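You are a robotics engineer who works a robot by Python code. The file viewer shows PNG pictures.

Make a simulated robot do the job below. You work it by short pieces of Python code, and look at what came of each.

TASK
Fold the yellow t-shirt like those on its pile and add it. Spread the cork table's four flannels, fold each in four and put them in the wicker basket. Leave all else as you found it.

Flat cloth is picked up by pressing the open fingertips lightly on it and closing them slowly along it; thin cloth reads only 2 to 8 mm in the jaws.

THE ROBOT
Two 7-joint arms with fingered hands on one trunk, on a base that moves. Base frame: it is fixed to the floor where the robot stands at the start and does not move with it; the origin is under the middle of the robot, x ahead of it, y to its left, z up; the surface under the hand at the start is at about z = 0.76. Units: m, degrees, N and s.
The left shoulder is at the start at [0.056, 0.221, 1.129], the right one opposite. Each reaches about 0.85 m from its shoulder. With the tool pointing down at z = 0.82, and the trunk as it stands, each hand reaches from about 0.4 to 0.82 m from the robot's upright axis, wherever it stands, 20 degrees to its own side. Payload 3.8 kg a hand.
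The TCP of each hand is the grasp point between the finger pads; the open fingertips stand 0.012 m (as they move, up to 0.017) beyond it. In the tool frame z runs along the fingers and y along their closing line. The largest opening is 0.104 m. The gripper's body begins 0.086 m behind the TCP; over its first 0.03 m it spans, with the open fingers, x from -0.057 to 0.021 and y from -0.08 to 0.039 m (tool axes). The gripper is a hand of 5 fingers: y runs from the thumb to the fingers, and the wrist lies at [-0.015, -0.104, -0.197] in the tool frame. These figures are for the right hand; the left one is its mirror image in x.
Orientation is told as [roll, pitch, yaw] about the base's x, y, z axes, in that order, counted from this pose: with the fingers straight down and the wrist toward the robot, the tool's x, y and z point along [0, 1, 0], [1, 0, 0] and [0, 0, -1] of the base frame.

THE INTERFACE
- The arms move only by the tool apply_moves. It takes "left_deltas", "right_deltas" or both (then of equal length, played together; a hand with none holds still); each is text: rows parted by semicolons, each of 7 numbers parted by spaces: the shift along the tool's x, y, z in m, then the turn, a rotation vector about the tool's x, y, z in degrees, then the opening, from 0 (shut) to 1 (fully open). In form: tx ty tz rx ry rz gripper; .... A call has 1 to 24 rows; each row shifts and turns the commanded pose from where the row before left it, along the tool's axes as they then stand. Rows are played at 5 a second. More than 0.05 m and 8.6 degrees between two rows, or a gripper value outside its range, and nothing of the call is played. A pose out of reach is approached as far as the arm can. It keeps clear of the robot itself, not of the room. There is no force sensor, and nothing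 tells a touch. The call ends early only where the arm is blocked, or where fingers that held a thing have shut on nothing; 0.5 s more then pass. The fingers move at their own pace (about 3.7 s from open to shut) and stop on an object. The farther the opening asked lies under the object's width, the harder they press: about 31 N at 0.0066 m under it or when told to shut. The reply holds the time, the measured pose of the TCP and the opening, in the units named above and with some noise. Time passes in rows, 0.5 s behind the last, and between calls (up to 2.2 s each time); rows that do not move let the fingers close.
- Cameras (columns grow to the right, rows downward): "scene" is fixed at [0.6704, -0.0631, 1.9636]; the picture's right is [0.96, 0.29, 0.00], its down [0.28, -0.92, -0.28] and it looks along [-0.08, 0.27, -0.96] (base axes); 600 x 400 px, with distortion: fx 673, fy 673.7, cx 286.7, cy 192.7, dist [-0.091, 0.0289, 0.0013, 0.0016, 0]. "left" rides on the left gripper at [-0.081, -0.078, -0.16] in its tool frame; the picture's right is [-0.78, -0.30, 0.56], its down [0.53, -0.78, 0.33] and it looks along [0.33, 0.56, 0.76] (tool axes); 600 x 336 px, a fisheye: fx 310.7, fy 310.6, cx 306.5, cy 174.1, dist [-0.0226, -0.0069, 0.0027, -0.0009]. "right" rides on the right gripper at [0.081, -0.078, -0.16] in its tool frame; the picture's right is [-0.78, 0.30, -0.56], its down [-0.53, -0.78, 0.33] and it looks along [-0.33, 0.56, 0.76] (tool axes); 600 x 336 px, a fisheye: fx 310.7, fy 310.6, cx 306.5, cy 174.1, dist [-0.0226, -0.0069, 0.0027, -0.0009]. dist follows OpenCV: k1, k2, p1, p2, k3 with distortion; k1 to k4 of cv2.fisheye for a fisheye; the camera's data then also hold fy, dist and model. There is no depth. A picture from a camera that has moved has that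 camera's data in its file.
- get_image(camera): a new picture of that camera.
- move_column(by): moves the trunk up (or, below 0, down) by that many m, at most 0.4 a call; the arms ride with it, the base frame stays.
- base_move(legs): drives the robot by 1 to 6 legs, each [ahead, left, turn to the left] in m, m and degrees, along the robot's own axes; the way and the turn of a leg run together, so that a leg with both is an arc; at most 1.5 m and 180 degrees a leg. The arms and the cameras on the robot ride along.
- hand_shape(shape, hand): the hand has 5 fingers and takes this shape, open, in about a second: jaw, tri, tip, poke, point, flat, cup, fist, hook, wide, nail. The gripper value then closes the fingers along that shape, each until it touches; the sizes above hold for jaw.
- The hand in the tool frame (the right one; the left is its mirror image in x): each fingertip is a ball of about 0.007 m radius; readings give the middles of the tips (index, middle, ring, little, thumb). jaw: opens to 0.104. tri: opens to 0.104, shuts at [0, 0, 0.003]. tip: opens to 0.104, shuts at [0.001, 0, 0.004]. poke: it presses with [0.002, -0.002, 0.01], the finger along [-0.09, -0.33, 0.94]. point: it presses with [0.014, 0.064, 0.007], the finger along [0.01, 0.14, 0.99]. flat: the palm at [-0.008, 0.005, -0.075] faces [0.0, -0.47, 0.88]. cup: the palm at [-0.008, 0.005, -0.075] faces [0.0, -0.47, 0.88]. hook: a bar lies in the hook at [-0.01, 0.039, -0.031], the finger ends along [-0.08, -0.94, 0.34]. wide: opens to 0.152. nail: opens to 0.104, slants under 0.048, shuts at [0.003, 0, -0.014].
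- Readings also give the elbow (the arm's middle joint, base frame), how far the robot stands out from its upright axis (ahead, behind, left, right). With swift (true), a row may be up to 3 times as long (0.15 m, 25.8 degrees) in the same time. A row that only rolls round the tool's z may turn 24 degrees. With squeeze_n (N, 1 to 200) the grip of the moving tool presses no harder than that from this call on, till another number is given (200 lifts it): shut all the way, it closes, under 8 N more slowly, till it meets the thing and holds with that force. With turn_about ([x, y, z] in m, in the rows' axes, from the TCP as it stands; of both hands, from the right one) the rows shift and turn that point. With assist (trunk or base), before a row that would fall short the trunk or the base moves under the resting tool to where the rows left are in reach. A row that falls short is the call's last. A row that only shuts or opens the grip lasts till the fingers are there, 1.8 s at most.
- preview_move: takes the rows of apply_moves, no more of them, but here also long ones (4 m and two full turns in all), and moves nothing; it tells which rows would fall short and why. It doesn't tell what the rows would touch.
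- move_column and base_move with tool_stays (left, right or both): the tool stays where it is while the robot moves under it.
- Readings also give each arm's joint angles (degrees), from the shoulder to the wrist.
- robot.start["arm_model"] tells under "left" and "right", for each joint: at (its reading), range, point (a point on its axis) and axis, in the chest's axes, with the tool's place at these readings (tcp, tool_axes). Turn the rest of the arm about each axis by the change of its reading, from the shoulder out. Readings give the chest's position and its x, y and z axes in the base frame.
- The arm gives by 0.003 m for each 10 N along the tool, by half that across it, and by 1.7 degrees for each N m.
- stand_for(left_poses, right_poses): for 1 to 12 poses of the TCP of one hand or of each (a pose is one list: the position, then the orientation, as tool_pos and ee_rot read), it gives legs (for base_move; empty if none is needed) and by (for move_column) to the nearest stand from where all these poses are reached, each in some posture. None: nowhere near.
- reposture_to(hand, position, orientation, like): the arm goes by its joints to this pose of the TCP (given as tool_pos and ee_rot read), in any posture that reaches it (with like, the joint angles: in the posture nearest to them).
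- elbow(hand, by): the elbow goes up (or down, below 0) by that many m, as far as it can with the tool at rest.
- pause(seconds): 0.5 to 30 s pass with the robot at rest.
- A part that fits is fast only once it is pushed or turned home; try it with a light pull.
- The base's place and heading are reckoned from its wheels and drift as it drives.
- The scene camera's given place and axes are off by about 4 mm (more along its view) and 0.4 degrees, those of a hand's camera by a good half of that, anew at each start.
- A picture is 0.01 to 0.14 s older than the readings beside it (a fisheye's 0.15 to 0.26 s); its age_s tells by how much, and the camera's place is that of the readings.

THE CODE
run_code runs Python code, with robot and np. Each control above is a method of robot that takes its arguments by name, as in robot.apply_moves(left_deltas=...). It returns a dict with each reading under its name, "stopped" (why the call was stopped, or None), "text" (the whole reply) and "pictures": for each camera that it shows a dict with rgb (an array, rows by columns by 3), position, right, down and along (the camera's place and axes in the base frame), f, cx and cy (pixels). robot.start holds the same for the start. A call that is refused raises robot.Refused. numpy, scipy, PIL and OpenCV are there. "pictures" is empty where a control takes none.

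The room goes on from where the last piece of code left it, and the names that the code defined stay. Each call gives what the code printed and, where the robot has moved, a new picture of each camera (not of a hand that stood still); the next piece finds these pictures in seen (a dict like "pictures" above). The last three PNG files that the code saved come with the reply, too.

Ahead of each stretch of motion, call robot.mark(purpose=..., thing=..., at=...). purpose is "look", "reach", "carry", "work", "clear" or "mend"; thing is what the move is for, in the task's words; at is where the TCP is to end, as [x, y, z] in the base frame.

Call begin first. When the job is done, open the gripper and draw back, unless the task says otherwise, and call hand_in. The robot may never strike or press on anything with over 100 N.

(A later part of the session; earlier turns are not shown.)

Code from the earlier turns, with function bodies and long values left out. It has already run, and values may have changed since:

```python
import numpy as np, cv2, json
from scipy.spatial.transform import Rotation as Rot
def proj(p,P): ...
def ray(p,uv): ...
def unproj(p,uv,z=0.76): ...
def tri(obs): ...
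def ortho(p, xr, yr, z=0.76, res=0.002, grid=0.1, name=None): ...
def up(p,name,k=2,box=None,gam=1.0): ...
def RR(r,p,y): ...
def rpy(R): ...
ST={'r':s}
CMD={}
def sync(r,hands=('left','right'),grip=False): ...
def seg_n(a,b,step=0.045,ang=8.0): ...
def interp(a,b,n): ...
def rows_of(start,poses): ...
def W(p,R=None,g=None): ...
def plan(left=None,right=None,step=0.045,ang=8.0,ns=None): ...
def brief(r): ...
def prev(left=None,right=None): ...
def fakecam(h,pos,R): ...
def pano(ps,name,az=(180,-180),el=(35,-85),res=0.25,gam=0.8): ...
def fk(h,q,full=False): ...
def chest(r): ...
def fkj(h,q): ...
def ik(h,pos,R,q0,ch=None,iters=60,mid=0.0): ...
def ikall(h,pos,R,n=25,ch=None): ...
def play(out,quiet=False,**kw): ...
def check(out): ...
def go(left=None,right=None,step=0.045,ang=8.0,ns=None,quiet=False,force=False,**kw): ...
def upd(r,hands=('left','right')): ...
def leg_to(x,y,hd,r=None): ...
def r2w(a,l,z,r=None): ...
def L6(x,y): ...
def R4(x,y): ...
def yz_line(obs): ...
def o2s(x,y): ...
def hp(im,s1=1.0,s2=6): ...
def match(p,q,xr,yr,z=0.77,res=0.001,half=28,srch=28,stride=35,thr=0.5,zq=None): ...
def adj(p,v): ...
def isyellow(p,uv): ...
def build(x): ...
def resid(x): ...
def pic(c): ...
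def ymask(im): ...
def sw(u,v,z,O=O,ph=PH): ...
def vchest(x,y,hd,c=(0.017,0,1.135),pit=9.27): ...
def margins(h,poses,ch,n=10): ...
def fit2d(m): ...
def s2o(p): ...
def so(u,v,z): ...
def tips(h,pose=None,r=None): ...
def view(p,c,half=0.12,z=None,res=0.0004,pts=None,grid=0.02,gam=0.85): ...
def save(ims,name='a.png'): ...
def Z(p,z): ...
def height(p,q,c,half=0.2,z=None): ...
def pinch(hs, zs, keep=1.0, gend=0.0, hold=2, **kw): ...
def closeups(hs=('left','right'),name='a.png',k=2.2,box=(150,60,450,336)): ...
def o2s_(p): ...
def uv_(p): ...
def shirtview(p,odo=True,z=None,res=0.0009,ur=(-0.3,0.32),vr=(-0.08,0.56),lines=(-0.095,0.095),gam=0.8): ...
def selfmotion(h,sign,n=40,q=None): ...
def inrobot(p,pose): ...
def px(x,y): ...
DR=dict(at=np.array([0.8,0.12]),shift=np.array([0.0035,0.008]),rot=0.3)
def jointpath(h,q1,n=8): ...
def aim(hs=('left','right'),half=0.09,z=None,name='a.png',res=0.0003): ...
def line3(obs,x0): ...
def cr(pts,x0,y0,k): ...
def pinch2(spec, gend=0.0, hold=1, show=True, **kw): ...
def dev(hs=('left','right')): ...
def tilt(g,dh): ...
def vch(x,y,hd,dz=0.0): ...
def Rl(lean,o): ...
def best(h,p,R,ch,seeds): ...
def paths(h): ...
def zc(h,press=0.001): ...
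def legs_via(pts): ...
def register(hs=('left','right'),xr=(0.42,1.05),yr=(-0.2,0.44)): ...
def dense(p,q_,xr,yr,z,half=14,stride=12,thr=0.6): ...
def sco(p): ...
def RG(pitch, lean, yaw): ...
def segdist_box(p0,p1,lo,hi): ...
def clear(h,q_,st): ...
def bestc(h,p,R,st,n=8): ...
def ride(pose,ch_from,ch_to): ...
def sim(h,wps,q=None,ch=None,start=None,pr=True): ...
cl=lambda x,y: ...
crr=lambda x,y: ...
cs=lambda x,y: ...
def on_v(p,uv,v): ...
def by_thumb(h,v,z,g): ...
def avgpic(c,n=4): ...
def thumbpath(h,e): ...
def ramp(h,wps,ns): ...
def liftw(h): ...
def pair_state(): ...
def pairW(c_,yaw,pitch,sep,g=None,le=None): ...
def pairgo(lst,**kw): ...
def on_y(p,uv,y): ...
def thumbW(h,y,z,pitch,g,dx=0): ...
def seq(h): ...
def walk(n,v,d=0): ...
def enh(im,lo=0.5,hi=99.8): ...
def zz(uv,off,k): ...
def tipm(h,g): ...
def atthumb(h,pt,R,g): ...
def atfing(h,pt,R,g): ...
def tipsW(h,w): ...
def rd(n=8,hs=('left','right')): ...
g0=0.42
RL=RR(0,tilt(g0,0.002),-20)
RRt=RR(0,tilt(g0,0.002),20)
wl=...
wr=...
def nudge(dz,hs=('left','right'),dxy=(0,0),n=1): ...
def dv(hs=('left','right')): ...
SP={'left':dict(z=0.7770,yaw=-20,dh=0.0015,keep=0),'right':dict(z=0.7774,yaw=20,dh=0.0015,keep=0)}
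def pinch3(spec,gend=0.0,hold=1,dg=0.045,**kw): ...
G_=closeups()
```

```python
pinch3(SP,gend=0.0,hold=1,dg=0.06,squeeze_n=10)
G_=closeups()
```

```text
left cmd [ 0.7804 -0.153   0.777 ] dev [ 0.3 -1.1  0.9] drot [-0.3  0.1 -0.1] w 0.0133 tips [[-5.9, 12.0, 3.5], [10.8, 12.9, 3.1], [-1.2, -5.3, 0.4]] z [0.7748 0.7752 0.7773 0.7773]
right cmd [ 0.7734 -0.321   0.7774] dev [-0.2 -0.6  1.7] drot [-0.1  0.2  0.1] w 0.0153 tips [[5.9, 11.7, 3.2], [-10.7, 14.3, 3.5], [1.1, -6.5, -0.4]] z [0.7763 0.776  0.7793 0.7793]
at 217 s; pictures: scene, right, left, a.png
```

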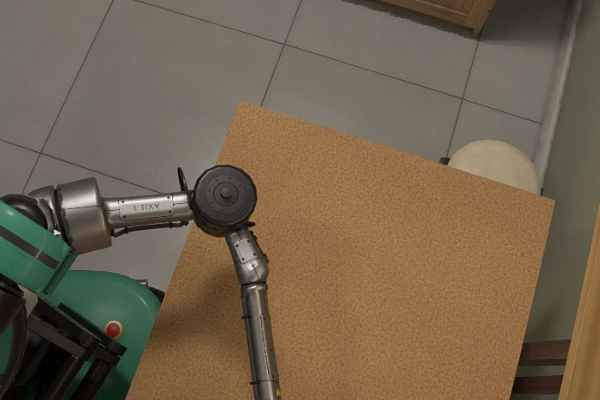

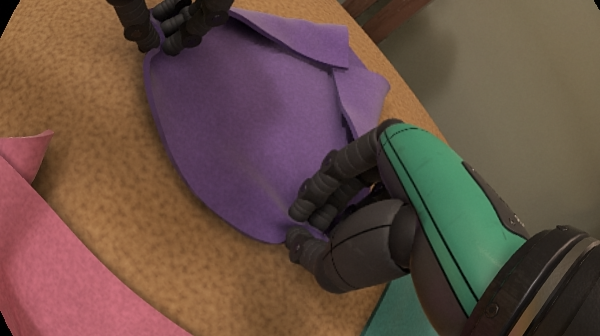

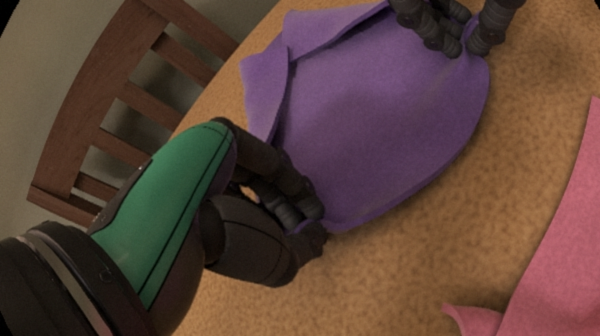

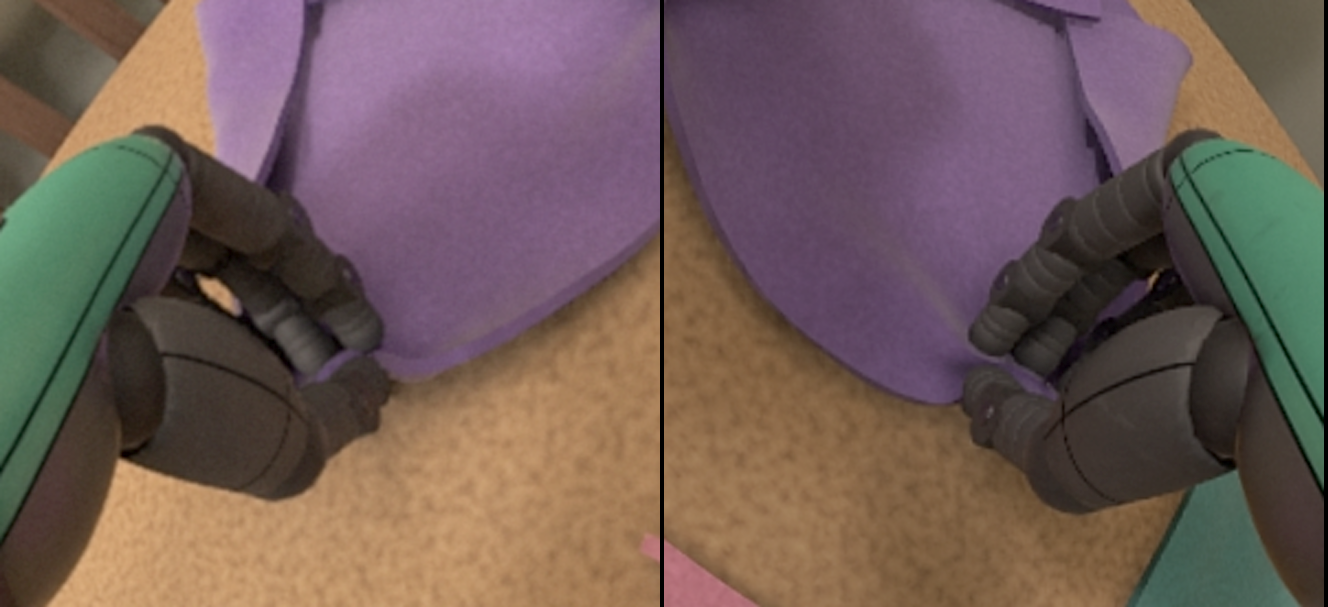

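```python
wl=[W((0.781,-0.150,0.81),(0,-4,-18)),W((0.785,-0.141,0.93),(0,-20,-15)),W((0.78,-0.141,1.05),(0,-32,-15))]
wr=[W((0.776,-0.324,0.81),(0,-4,18)),W((0.785,-0.330,0.93),(0,-20,15)),W((0.78,-0.330,1.05),(0,-32,15))]
sim('left',wl); sim('right',wr)
robot.mark(purpose='work',thing='purple flannel',at=[0.78,-0.33,1.05])
go(left=wl,right=wr,ns=[2,4,4])
G_={h_:pic(h_) for h_ in ('left','right')}
up(G_['right'],'r.png'); up(G_['left'],'l.png')
```

```text
left [ 0.781 -0.15   0.81 ] [ 95  49 -82 101  50 -64  55] err 0.000 marg 42 elbow [0.51 0.19 1.  ] ymax 0.19
   left [ 0.785 -0.141  0.93 ] [101  55 -77 113  42 -68  62] err 0.000 marg 31 elbow [0.5  0.21 1.03] ymax 0.21
   left [ 0.78  -0.141  1.05 ] [109  56 -72 116  42 -71  61] err 0.000 marg 27 elbow [0.49 0.22 1.06] ymax 0.22
   right [ 0.776 -0.324  0.81 ] [ 73  16 -46  80  42 -71  11] err 0.000 marg 39 elbow [ 0.39 -0.51  0.9 ] ymax -0.51
   right [ 0.785 -0.33   0.93 ] [ 75  20 -40  92  38 -69  17] err 0.000 marg 41 elbow [ 0.38 -0.53  0.91] ymax -0.52
   right [ 0.78 -0.33  1.05] [ 81  20 -35  96  38 -69  19] err 0.000 marg 42 elbow [ 0.39 -0.53  0.94] ymax -0.53
STOPPED stopped in row 8 (left hand): the held thing left the tool; the commanded pose is now the measured one []
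t 218.7 stopped: stopped in row 8 (left hand): the held thing left the tool; the commanded pose is now the measured one | base [0.1213, -0.1543, -13.2] trunk [-0.131, 0.326]
  left [0.7835, -0.1416, 0.9607] [-0.1, -23.2, -14.8] w 0.0 q [101.9, 55.6, -74.9, 114.7, 41.2, -69.2, 62.3]
  right [0.7834, -0.3309, 0.9613] [0.1, -23.2, 14.9] w 0.0054 q [76.3, 20.7, -39.4, 93.8, 38.6, -69.0, 18.4]
Traceback (most recent call last):
  File "code125", line 5, in <module>
    go(left=wl,right=wr,ns=[2,4,4])
    ~~^^^^^^^^^^^^^^^^^^^^^^^^^^^^^
  File "code12", line 24, in go
    if r.get('bad'): raise RuntimeError('move ended early')
                     ^^^^^^^^^^^^^^^^^^^^^^^^^^^^^^^^^^^^^^
RuntimeError: move ended early
at 219 s; pictures: scene, right, left
```

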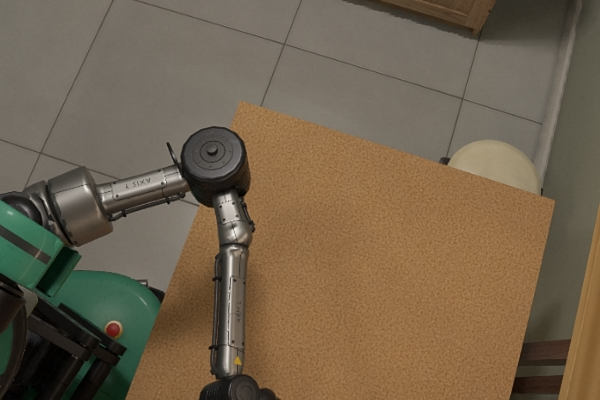

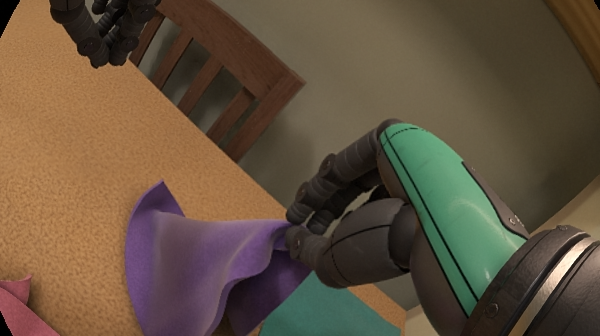

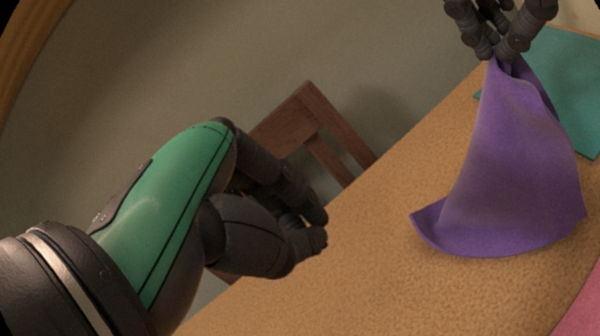

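```python
dv()
G_={h_:avgpic(h_) for h_ in ('left','right')}
up(enh(G_['right']['rgb'][130:336,90:360]),'r.png',k=4); up(enh(G_['left']['rgb'][0:280,380:600]),'l.png',k=4)
```

```text
left cmd [ 0.7835 -0.1416  0.9607] dev [0. 0. 0.] drot [0. 0. 0.] w 0.0 tips [[-6.6, 6.2, 4.2], [10.9, 4.1, 2.7], [0.3, -2.9, 1.7]] z [0.9593 0.9598 0.9622 0.958 ]
right cmd [ 0.7834 -0.3309  0.9613] dev [0. 0. 0.] drot [0. 0. 0.] w 0.0054 tips [[6.0, 10.2, 4.1], [-11.0, 9.8, 3.7], [1.3, -5.1, 1.1]] z [0.9616 0.9617 0.963  0.9583]
at 220 s; pictures: r.png, l.png
```

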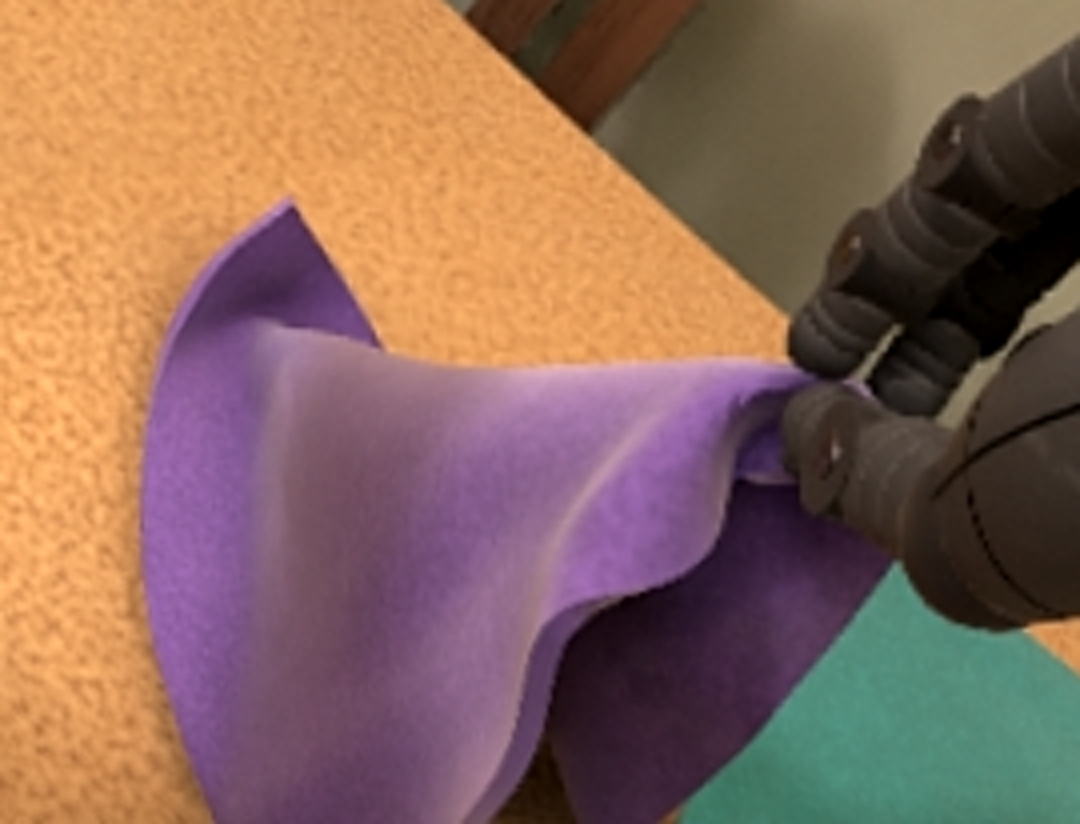

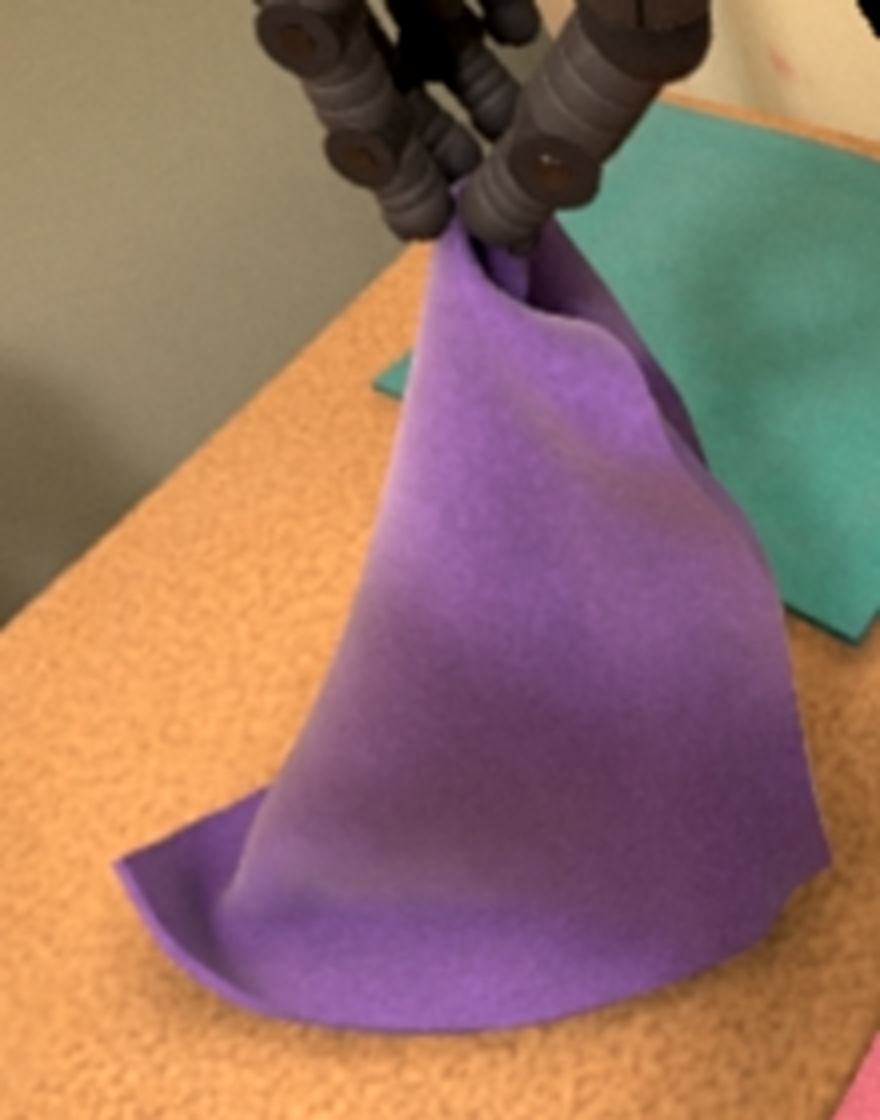

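```python
X_,e_=tri([(G_['right'],zz((292,198),(90,130),4)),(G_['left'],zz((115,862),(380,0),4))]); print('far corner',X_.round(3),e_)
print(unproj(G_['left'],zz((830,862),(380,0),4),0.77))
CMD['right'][2]=0.0; CMD['left'][2]=0.0
wr=[W((0.76,-0.32,1.07),(0,-35,15)),W((0.70,-0.32,1.125),(0,-42,15)),W((0.56,-0.34,1.125),(0,-42,15))]
q_,c_=sim('right',wr)
wl=[W((0.72,-0.08,1.0),(0,-25,-25),0.3),W((0.66,-0.02,1.02),(0,-25,-35),0.6),W((0.62,0.02,1.02),(0,-25,-45),0.6)]
ql_,cl_=sim('left',wl)
def ride(pose,b0,b1):
    Rz=Rot.from_euler('z',b1[2]-b0[2],degrees=True).as_matrix()
    return [Rz@(pose[0]-np.array([b0[0],b0[1],0]))+np.array([b1[0],b1[1],0]),Rz@pose[1],pose[2]]
b0=ST['r']['robot x, y, heading']; b1=(0.13,-0.05,12)
st_=ride(c_,b0,b1); print(st_[0].round(3),rpy(st_[1]).round(0)); stl_=ride(cl_,b0,b1); print(stl_[0].round(3),rpy(stl_[1]).round(0))
w2=[W((0.60,-0.04,1.07),(0,-38,38)),W((0.70,0.06,0.92),(0,-22,38)),W((0.80,0.16,0.80),(0,-10,38)),W((0.81,0.17,0.782),(0,-6,38))]
sim('right',w2,q=q_,ch=vch(*b1,-0.08),start=st_);
```

```text
far corner [ 0.882 -0.203  0.801] [array([-0.1, -0.1]), array([ 0.1, -0.1])]
[[ 0.72374774 -0.34250656  0.77      ]]
   right [ 0.76 -0.32  1.07] [ 81  21 -35 102  37 -70  23] err 0.000 marg 41 elbow [ 0.39 -0.54  0.94] ymax -0.54
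   right [ 0.7   -0.32   1.125] [ 80  25 -30 116  37 -75  28] err 0.000 marg 28 elbow [ 0.38 -0.55  0.94] ymax -0.55
   right [ 0.56  -0.34   1.125] [ 74  35 -17 141  48 -90  36] err 0.000 marg 2 elbow [ 0.33 -0.6   0.93] ymax -0.57
   left [ 0.72 -0.08  1.  ] [104  77 -69 129  58 -59  49] err 0.000 marg 15 elbow [0.42 0.29 1.05] ymax 0.29
   left [ 0.66 -0.02  1.02] [106  98 -65 135  86 -48  24] err 0.000 marg 8 elbow [0.32 0.33 1.05] ymax 0.33
   left [0.62 0.02 1.02] [109 111 -68 135 113 -46  -7] err 0.000 marg 8 elbow [0.25 0.33 1.05] ymax 0.33
[ 0.606 -0.031  1.125] [  0. -42.  40.]
[0.507 0.32  1.02 ] [  0. -25. -20.]
   right [ 0.6  -0.04  1.07] [ 67  35 -16 144  45 -92  35] err 0.013 marg 0 elbow [ 0.5  -0.36  0.9 ] ymax -0.36
   right [0.7  0.06 0.92] [ 64  26 -40 119  29 -79  31] err 0.000 marg 0 elbow [ 0.5  -0.31  0.87] ymax -0.31
   right [0.8  0.16 0.8 ] [ 74   5 -50  71  28 -64  22] err 0.000 marg 27 elbow [ 0.52 -0.2   0.9 ] ymax -0.20
   right [0.81  0.17  0.782] [ 77   0 -50  59  31 -63  18] err 0.000 marg 23 elbow [ 0.52 -0.17  0.91] ymax -0.17
at 220 s; pictures: none, as the robot has not moved
```

```python
b1=(0.11,-0.05,12)
for pit in (-25,-32):
    wr=[W((0.76,-0.32,1.07),(0,-30,15)),W((0.71,-0.32,1.12),(0,pit,15)),W((0.60,-0.35,1.12),(0,pit,15))]
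    q_,c_=sim('right',wr)
    st_=ride(c_,b0,b1); print(st_[0].round(3),rpy(st_[1]).round(0))
    w2=[W((0.62,-0.03,1.07),(0,-25,38)),W((0.70,0.05,0.92),(0,-18,38)),W((0.80,0.15,0.80),(0,-10,38)),W((0.81,0.16,0.782),(0,-6,38))]
    sim('right',w2,q=q_,ch=vch(*b1,-0.08),start=st_);
wl=[W((0.78,-0.08,0.97),(0,-20,-25),0.3),W((0.77,-0.02,0.97),(0,-15,-30),0.6),W((0.76,0.03,0.97),(0,-12,-35),0.6)]
ql_,cl_=sim('left',wl);stl_=ride(cl_,b0,b1); print(stl_[0].round(3),rpy(stl_[1]).round(0))
```

```text
right [ 0.76 -0.32  1.07] [ 84  20 -36  98  40 -75  21] err 0.000 marg 39 elbow [ 0.4  -0.53  0.96] ymax -0.53
   right [ 0.71 -0.32  1.12] [ 92  19 -33 101  46 -89  24] err 0.000 marg 26 elbow [ 0.41 -0.53  1.  ] ymax -0.53
   right [ 0.6  -0.35  1.12] [  86   29  -23  123   55 -101   31] err 0.000 marg 14 elbow [ 0.37 -0.58  0.98] ymax -0.55
[ 0.626 -0.023  1.12 ] [ -0. -25.  40.]
   right [ 0.62 -0.03  1.07] [ 77  33 -23 131  51 -98  33] err 0.000 marg 13 elbow [ 0.5  -0.34  0.94] ymax -0.33
   right [0.7  0.05 0.92] [ 68  27 -40 114  35 -80  29] err 0.000 marg 14 elbow [ 0.49 -0.31  0.89] ymax -0.31
   right [0.8  0.15 0.8 ] [ 76   5 -50  66  31 -61  19] err 0.000 marg 28 elbow [ 0.5 -0.2  0.9] ymax -0.20
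   right [0.81  0.16  0.782] [ 79   0 -50  54  34 -60  15] err 0.000 marg 23 elbow [ 0.5  -0.17  0.92] ymax -0.17
   right [ 0.76 -0.32  1.07] [ 84  20 -36  98  40 -75  21] err 0.000 marg 39 elbow [ 0.4  -0.53  0.96] ymax -0.53
   right [ 0.71 -0.32  1.12] [ 87  21 -32 107  42 -83  25] err 0.000 marg 32 elbow [ 0.4  -0.54  0.97] ymax -0.54
   right [ 0.6  -0.35  1.12] [ 81  31 -21 128  51 -94  31] err 0.000 marg 15 elbow [ 0.36 -0.59  0.96] ymax -0.56
[ 0.626 -0.023  1.12 ] [  0. -32.  40.]
   right [ 0.62 -0.03  1.07] [ 78  33 -23 131  52 -98  34] err 0.000 marg 13 elbow [ 0.5  -0.35  0.94] ymax -0.34
   right [0.7  0.05 0.92] [ 68  27 -40 114  35 -80  29] err 0.000 marg 14 elbow [ 0.49 -0.31  0.89] ymax -0.31
   right [0.8  0.15 0.8 ] [ 76   6 -50  66  32 -61  19] err 0.000 marg 28 elbow [ 0.5  -0.2   0.91] ymax -0.20
   right [0.81  0.16  0.782] [ 80   0 -50  54  34 -60  15] err 0.000 marg 23 elbow [ 0.5  -0.17  0.92] ymax -0.17
   left [ 0.78 -0.08  0.97] [102  68 -72 114  60 -57  41] err 0.000 marg 28 elbow [0.45 0.26 1.04] ymax 0.26
   left [ 0.77 -0.02  0.97] [103  76 -71 111  77 -56  22] err 0.000 marg 30 elbow [0.42 0.29 1.04] ymax 0.29
   left [0.76 0.03 0.97] [103  82 -70 108  91 -58   5] err 0.000 marg 34 elbow [0.39 0.3  1.05] ymax 0.30
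[0.609 0.389 0.97 ] [ -0. -12. -10.]
at 220 s; pictures: none, as the robot has not moved
```

```python
robot.mark(purpose='mend',thing='purple flannel',at=[0.626,-0.023,1.12])
wr=[W((0.77,-0.32,1.07),(0,-30,15)),W((0.72,-0.32,1.12),(0,-30,15)),W((0.60,-0.35,1.12),(0,-30,15))]
wl=[W((0.78,-0.09,0.97),(0,-20,-22),0.3),W((0.775,-0.06,0.97),(0,-17,-28),0.6),W((0.77,-0.03,0.97),(0,-15,-35),0.6)]
go(left=wl,right=wr,ns=[4,2,4])
upd(robot.base_move(legs=[leg_to(*b1)]))
G_={h_:avgpic(h_) for h_ in ('left','right')}
up(G_['right'],'r.png'); up(G_['left'],'l.png')
```

```text
t 222.1 stopped: None | base [0.1213, -0.1543, -13.2] trunk [-0.131, 0.326]
  left [0.7694, -0.03, 0.9713] [-0.2, -15.3, -34.9] w 0.0632 q [100.6, 75.2, -68.2, 109.6, 81.9, -55.2, 15.6]
  right [0.5997, -0.3502, 1.1206] [-0.3, -30.2, 15.0] w 0.0051 q [82.4, 30.7, -21.9, 126.8, 52.2, -96.0, 30.8]
t 223.8 stopped: None | base [0.1122, -0.0537, 11.6] trunk [-0.131, 0.326]
  left [0.646, 0.335, 0.9708] [0.0, -15.1, -9.9] w 0.0632 q [100.5, 75.2, -68.2, 109.6, 81.8, -55.3, 15.6]
  right [0.6282, -0.0271, 1.12] [0.1, -30.0, 39.9] w 0.0051 q [82.4, 30.6, -21.9, 126.7, 52.4, -96.1, 30.9]
at 224 s; pictures: scene, right, left, r.png, l.png
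```

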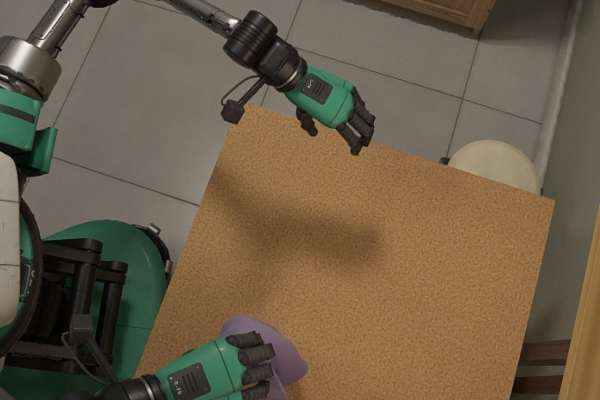

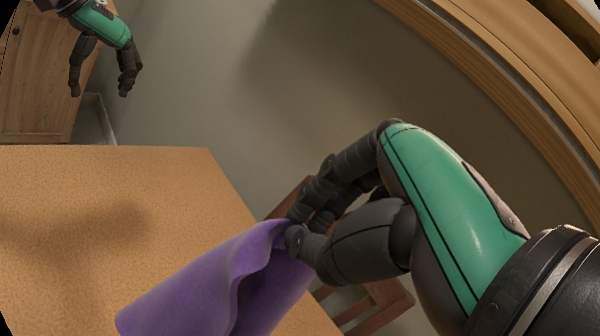

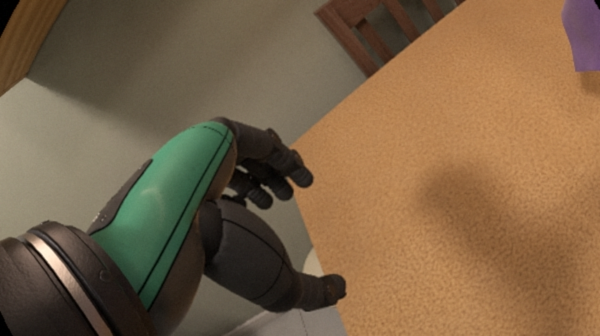

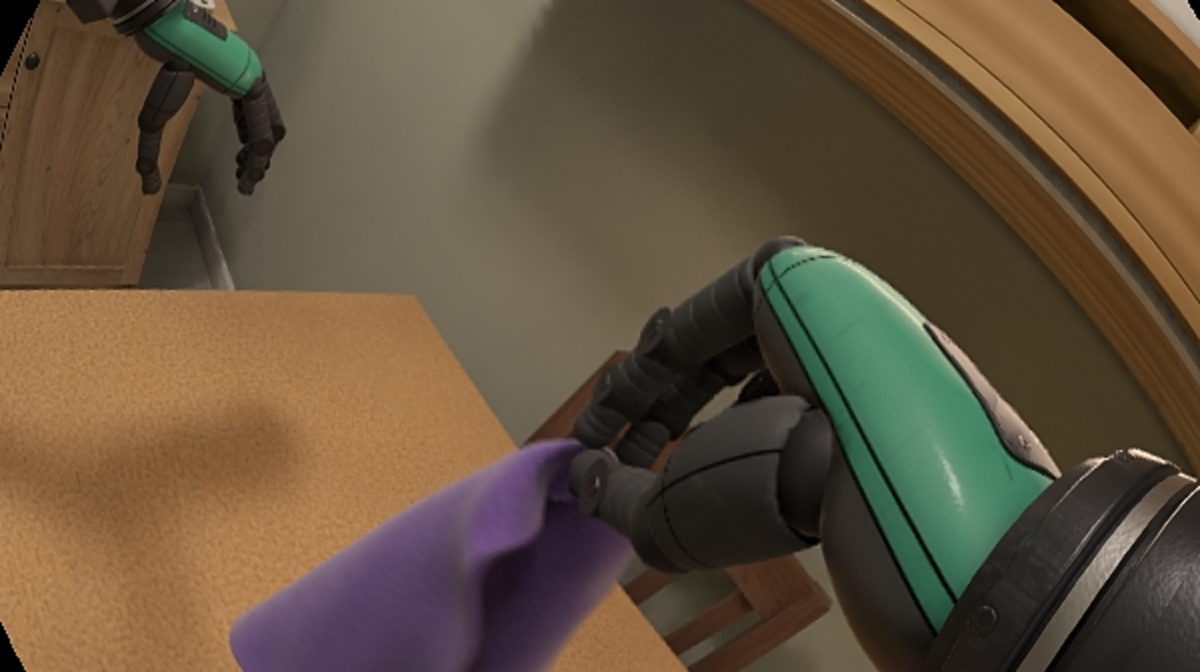

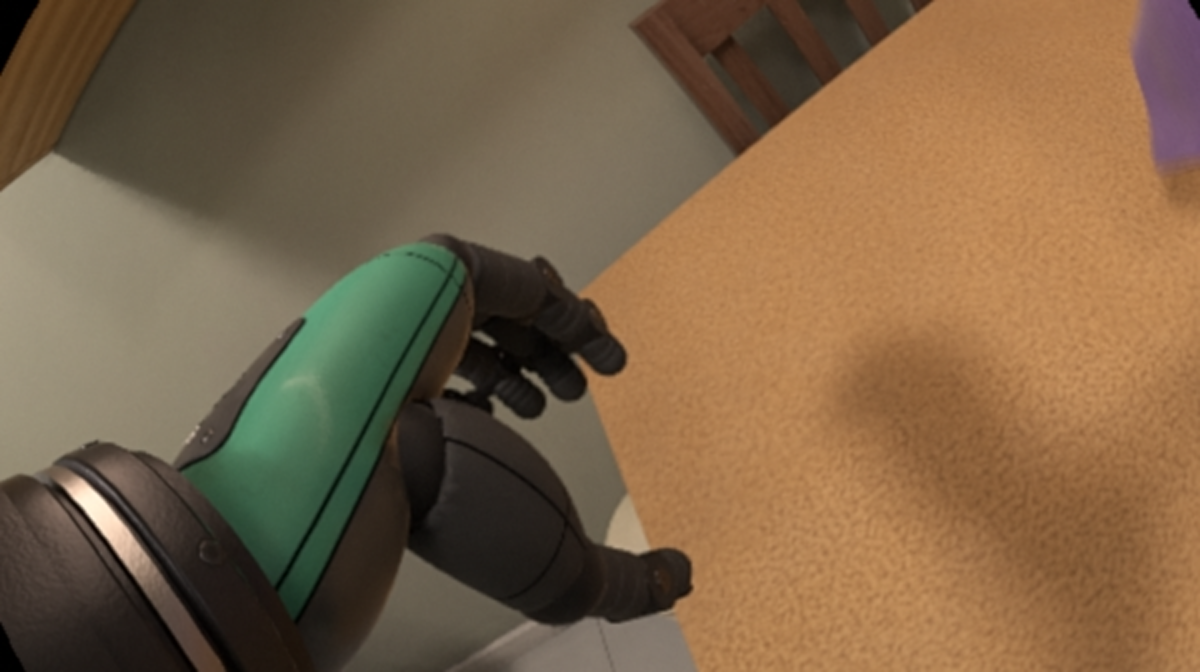

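```python
G_={h_:pic(h_) for h_ in ('left','right','scene')}
up(G_['scene'],'s.png',k=6,box=(190,280,350,400)); up(G_['left'],'l.png',k=6,box=(500,0,600,120)); up(G_['right'],'r.png',k=3,box=(60,180,380,336))
print(DR)
```

```text
{'at': array([0.8 , 0.12]), 'shift': array([0.0035, 0.008 ]), 'rot': 0.3}
at 226 s; pictures: s.png, l.png, r.png
```

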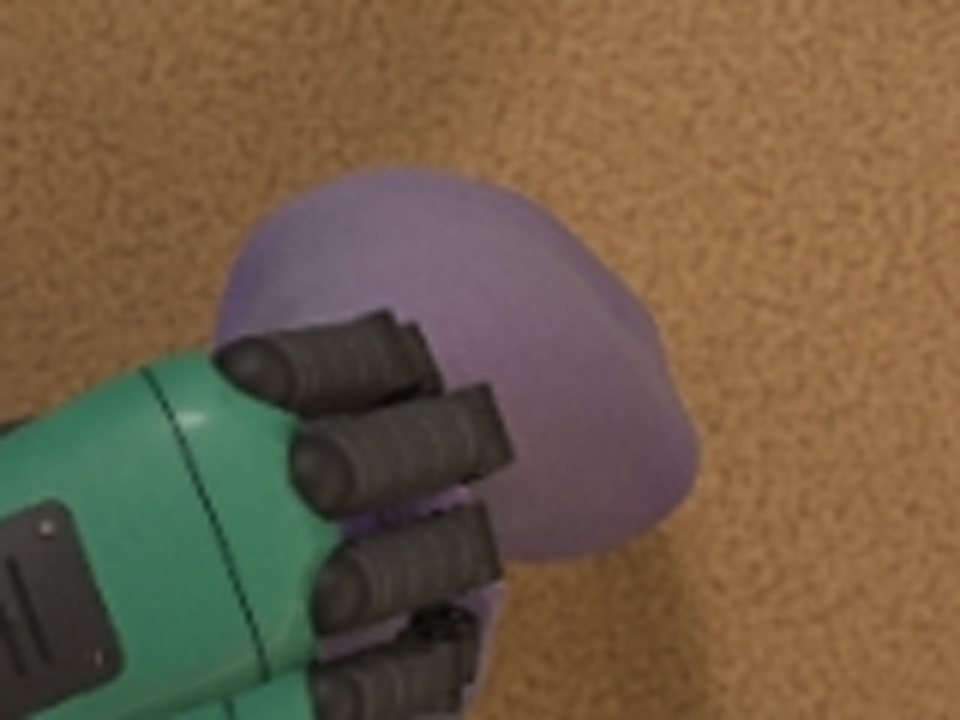

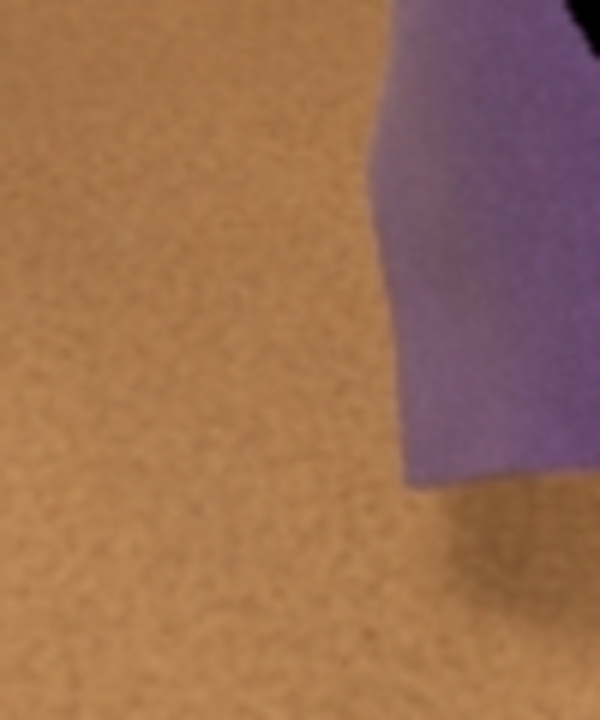

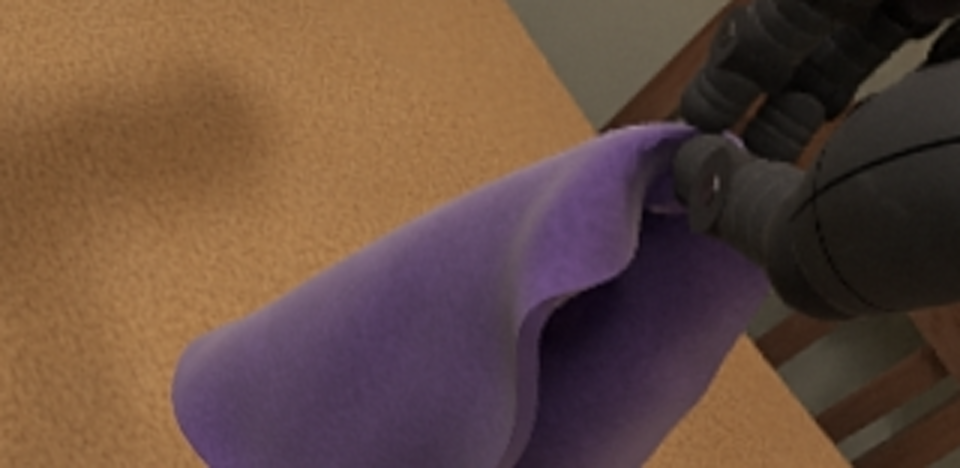

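```python
for z_ in (0.78,0.80,0.82): print(z_,unproj(G_['left'],(567.5,80.7),z_)[0].round(3), proj(sco(G_['scene']),unproj(G_['left'],(567.5,80.7),z_))[0].round(0))
def ridebase(): return ST['r']['robot x, y, heading']
w2=[W((0.585,-0.07,1.085),(0,-22,35)),W((0.62,-0.03,1.02),(0,-18,35)),W((0.70,0.05,0.91),(0,-12,35)),W((0.80,0.15,0.81),(0,-8,35)),W((0.825,0.175,0.784),(0,-6,35))]
sim('right',w2); prev(right=w2);
```

```text
0.78 [ 0.713 -0.008  0.78 ] [311. 373.]
0.8 [0.701 0.009 0.8  ] [307. 360.]
0.82 [0.689 0.027 0.82 ] [304. 347.]
   right [ 0.585 -0.07   1.085] [  80   35  -18  135   58 -108   38] err 0.000 marg 7 elbow [ 0.5  -0.36  0.96] ymax -0.35
   right [ 0.62 -0.03  1.02] [  74   33  -28  131   48 -100   36] err 0.000 marg 10 elbow [ 0.49 -0.35  0.93] ymax -0.35
   right [0.7  0.05 0.91] [ 71  24 -44 109  36 -85  32] err 0.000 marg 16 elbow [ 0.5 -0.3  0.9] ymax -0.30
   right [0.8  0.15 0.81] [ 78   4 -52  64  31 -64  23] err 0.000 marg 26 elbow [ 0.5  -0.19  0.92] ymax -0.19
   right [0.825 0.175 0.784] [ 84  -6 -52  42  34 -56  17] err 0.000 marg 16 elbow [ 0.5  -0.14  0.95] ymax -0.14
every row is in reach
right fingertips at the last pose, as now bent (base frame): [[0.83, 0.187, 0.781], [0.838, 0.173, 0.782], [0.844, 0.157, 0.785], [0.853, 0.144, 0.797], [0.819, 0.175, 0.783]]
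at 228 s; pictures: scene
```

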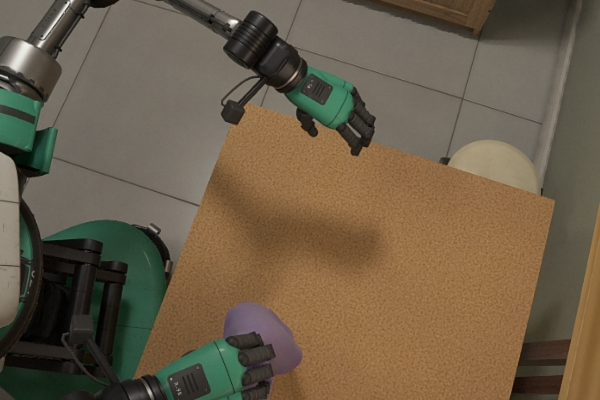

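```python
Cc=np.array([0.635,-0.03]); dd=np.array([np.cos(np.radians(55)),np.sin(np.radians(55))])
w2=[W((0.595,-0.075,1.085),(0,-24,35))]
for th,rr,pit in ((5,0.295,-22),(20,0.29,-20),(35,0.29,-18),(60,0.298,-18),(78,0.305,-18),(86,0.308,-18)):
    t_=np.radians(th); w2.append(W(np.r_[Cc+dd*rr*np.sin(t_),0.768+rr*np.cos(t_)],(0,pit,38)))
sim('right',w2)
robot.mark(purpose='work',thing='purple flannel',at=list(w2[-1][0]))
go(right=w2,ns=[4,3,3,3,4,3,2])
G_={h_:pic(h_) for h_ in ('left','right','scene')}
ortho(sco(G_['scene']),(0.42,1.05),(-0.15,0.44),z=0.768,res=0.0008,name='s.png'); up(G_['left'],'l.png'); up(G_['right'],'r.png')
```

```text
right [ 0.595 -0.075  1.085] [  78   36  -17  136   57 -105   36] err 0.000 marg 8 elbow [ 0.5  -0.37  0.95] ymax -0.35
   right [ 0.65  -0.009  1.062] [ 80  30 -29 123  49 -96  31] err 0.000 marg 14 elbow [ 0.51 -0.33  0.95] ymax -0.33
   right [0.692 0.051 1.041] [ 83  22 -37 109  42 -90  30] err 0.000 marg 21 elbow [ 0.52 -0.29  0.95] ymax -0.29
   right [0.73  0.106 1.006] [ 85  14 -43  95  38 -83  28] err 0.000 marg 28 elbow [ 0.52 -0.25  0.96] ymax -0.25
   right [0.783 0.181 0.917] [ 83   4 -50  73  30 -66  26] err 0.000 marg 26 elbow [ 0.51 -0.19  0.94] ymax -0.19
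   right [0.806 0.214 0.831] [ 81  -3 -54  57  27 -52  25] err 0.000 marg 20 elbow [ 0.5  -0.16  0.93] ymax -0.16
   right [0.811 0.222 0.789] [ 79  -5 -55  50  25 -46  25] err 0.000 marg 17 elbow [ 0.49 -0.15  0.92] ymax -0.15
t 233.4 stopped: None | base [0.1122, -0.0537, 11.5] trunk [-0.131, 0.326]
  left [0.645, 0.3355, 0.9716] [0.0, -15.2, -9.9] w 0.0632 q [100.5, 75.2, -68.3, 109.6, 81.7, -55.2, 15.6]
  right [0.8102, 0.2224, 0.7927] [0.1, -18.3, 38.0] w 0.0051 q [84.4, -2.1, -67.5, 50.7, 33.2, -42.7, 32.0]
at 233 s; pictures: scene, right, s.png, l.png, r.png
```

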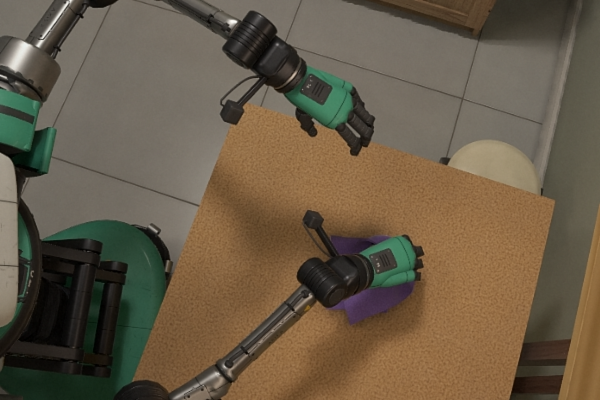

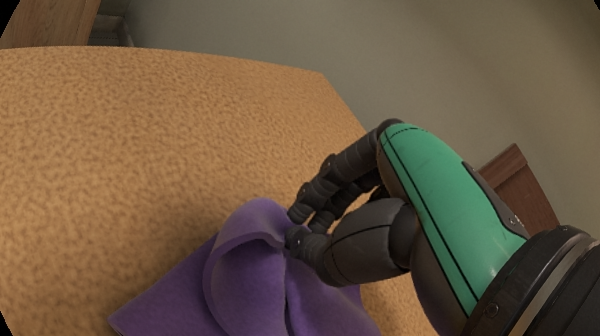

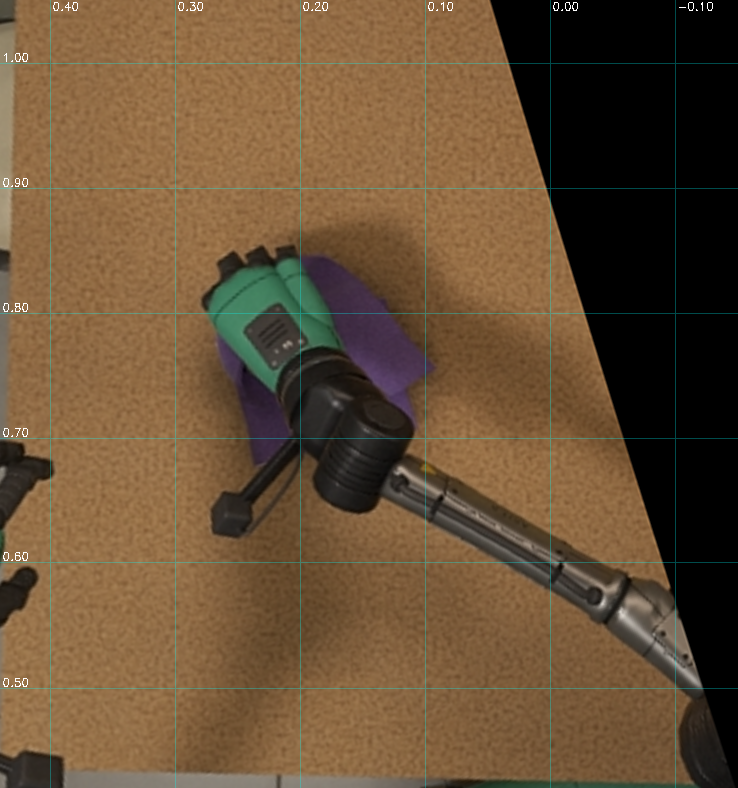

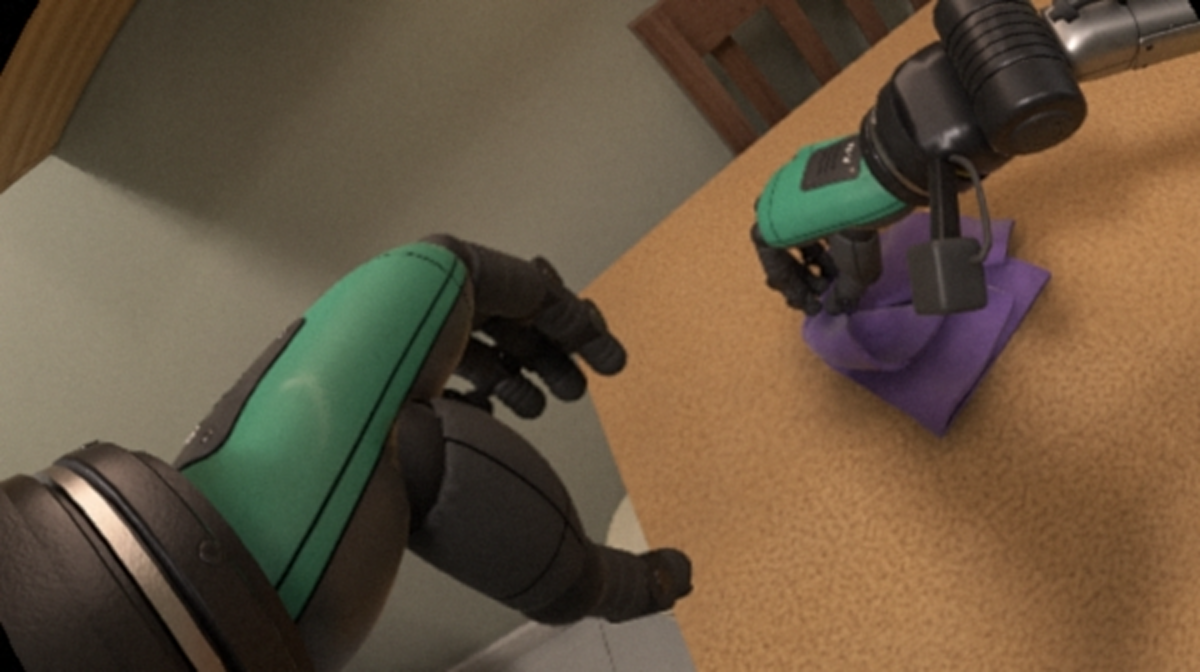

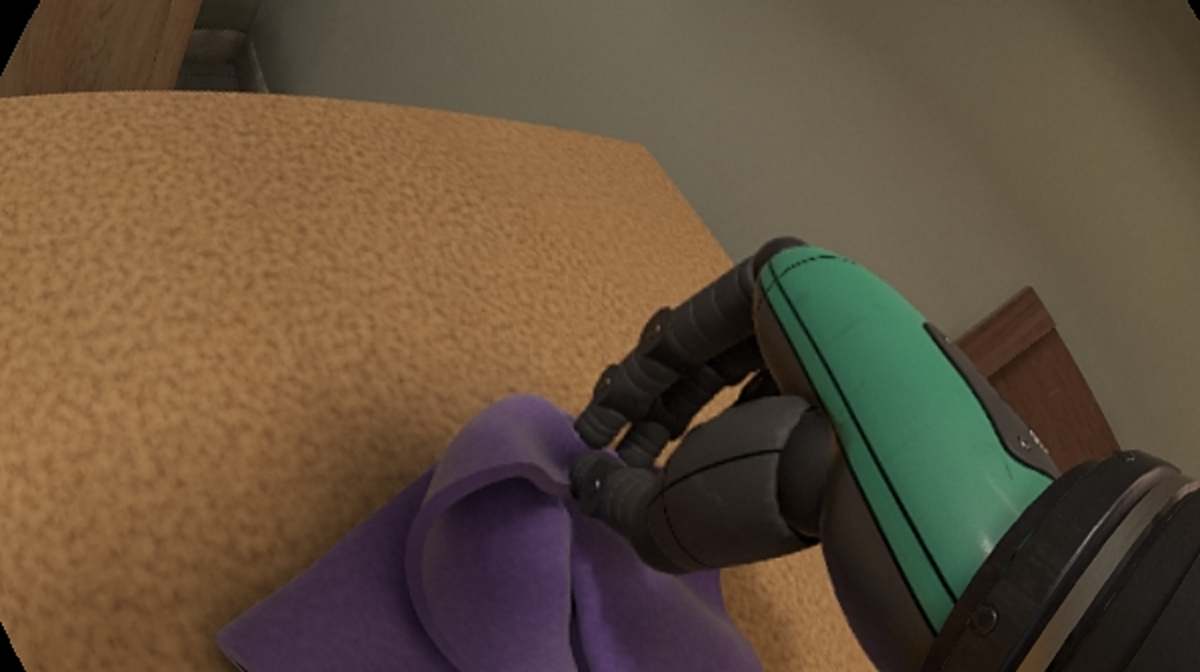

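```python
G_={h_:avgpic(h_,6) for h_ in ('left','right','scene')}
up(enh(G_['left']['rgb'][90:230,380:540]),'l.png',k=7); up(enh(G_['right']['rgb'][180:336,90:400]),'r.png',k=4); up(enh(G_['scene']['rgb'][215:335,310:440]),'s.png',k=7)
```

```text
at 233 s; pictures: l.png, r.png, s.png
```

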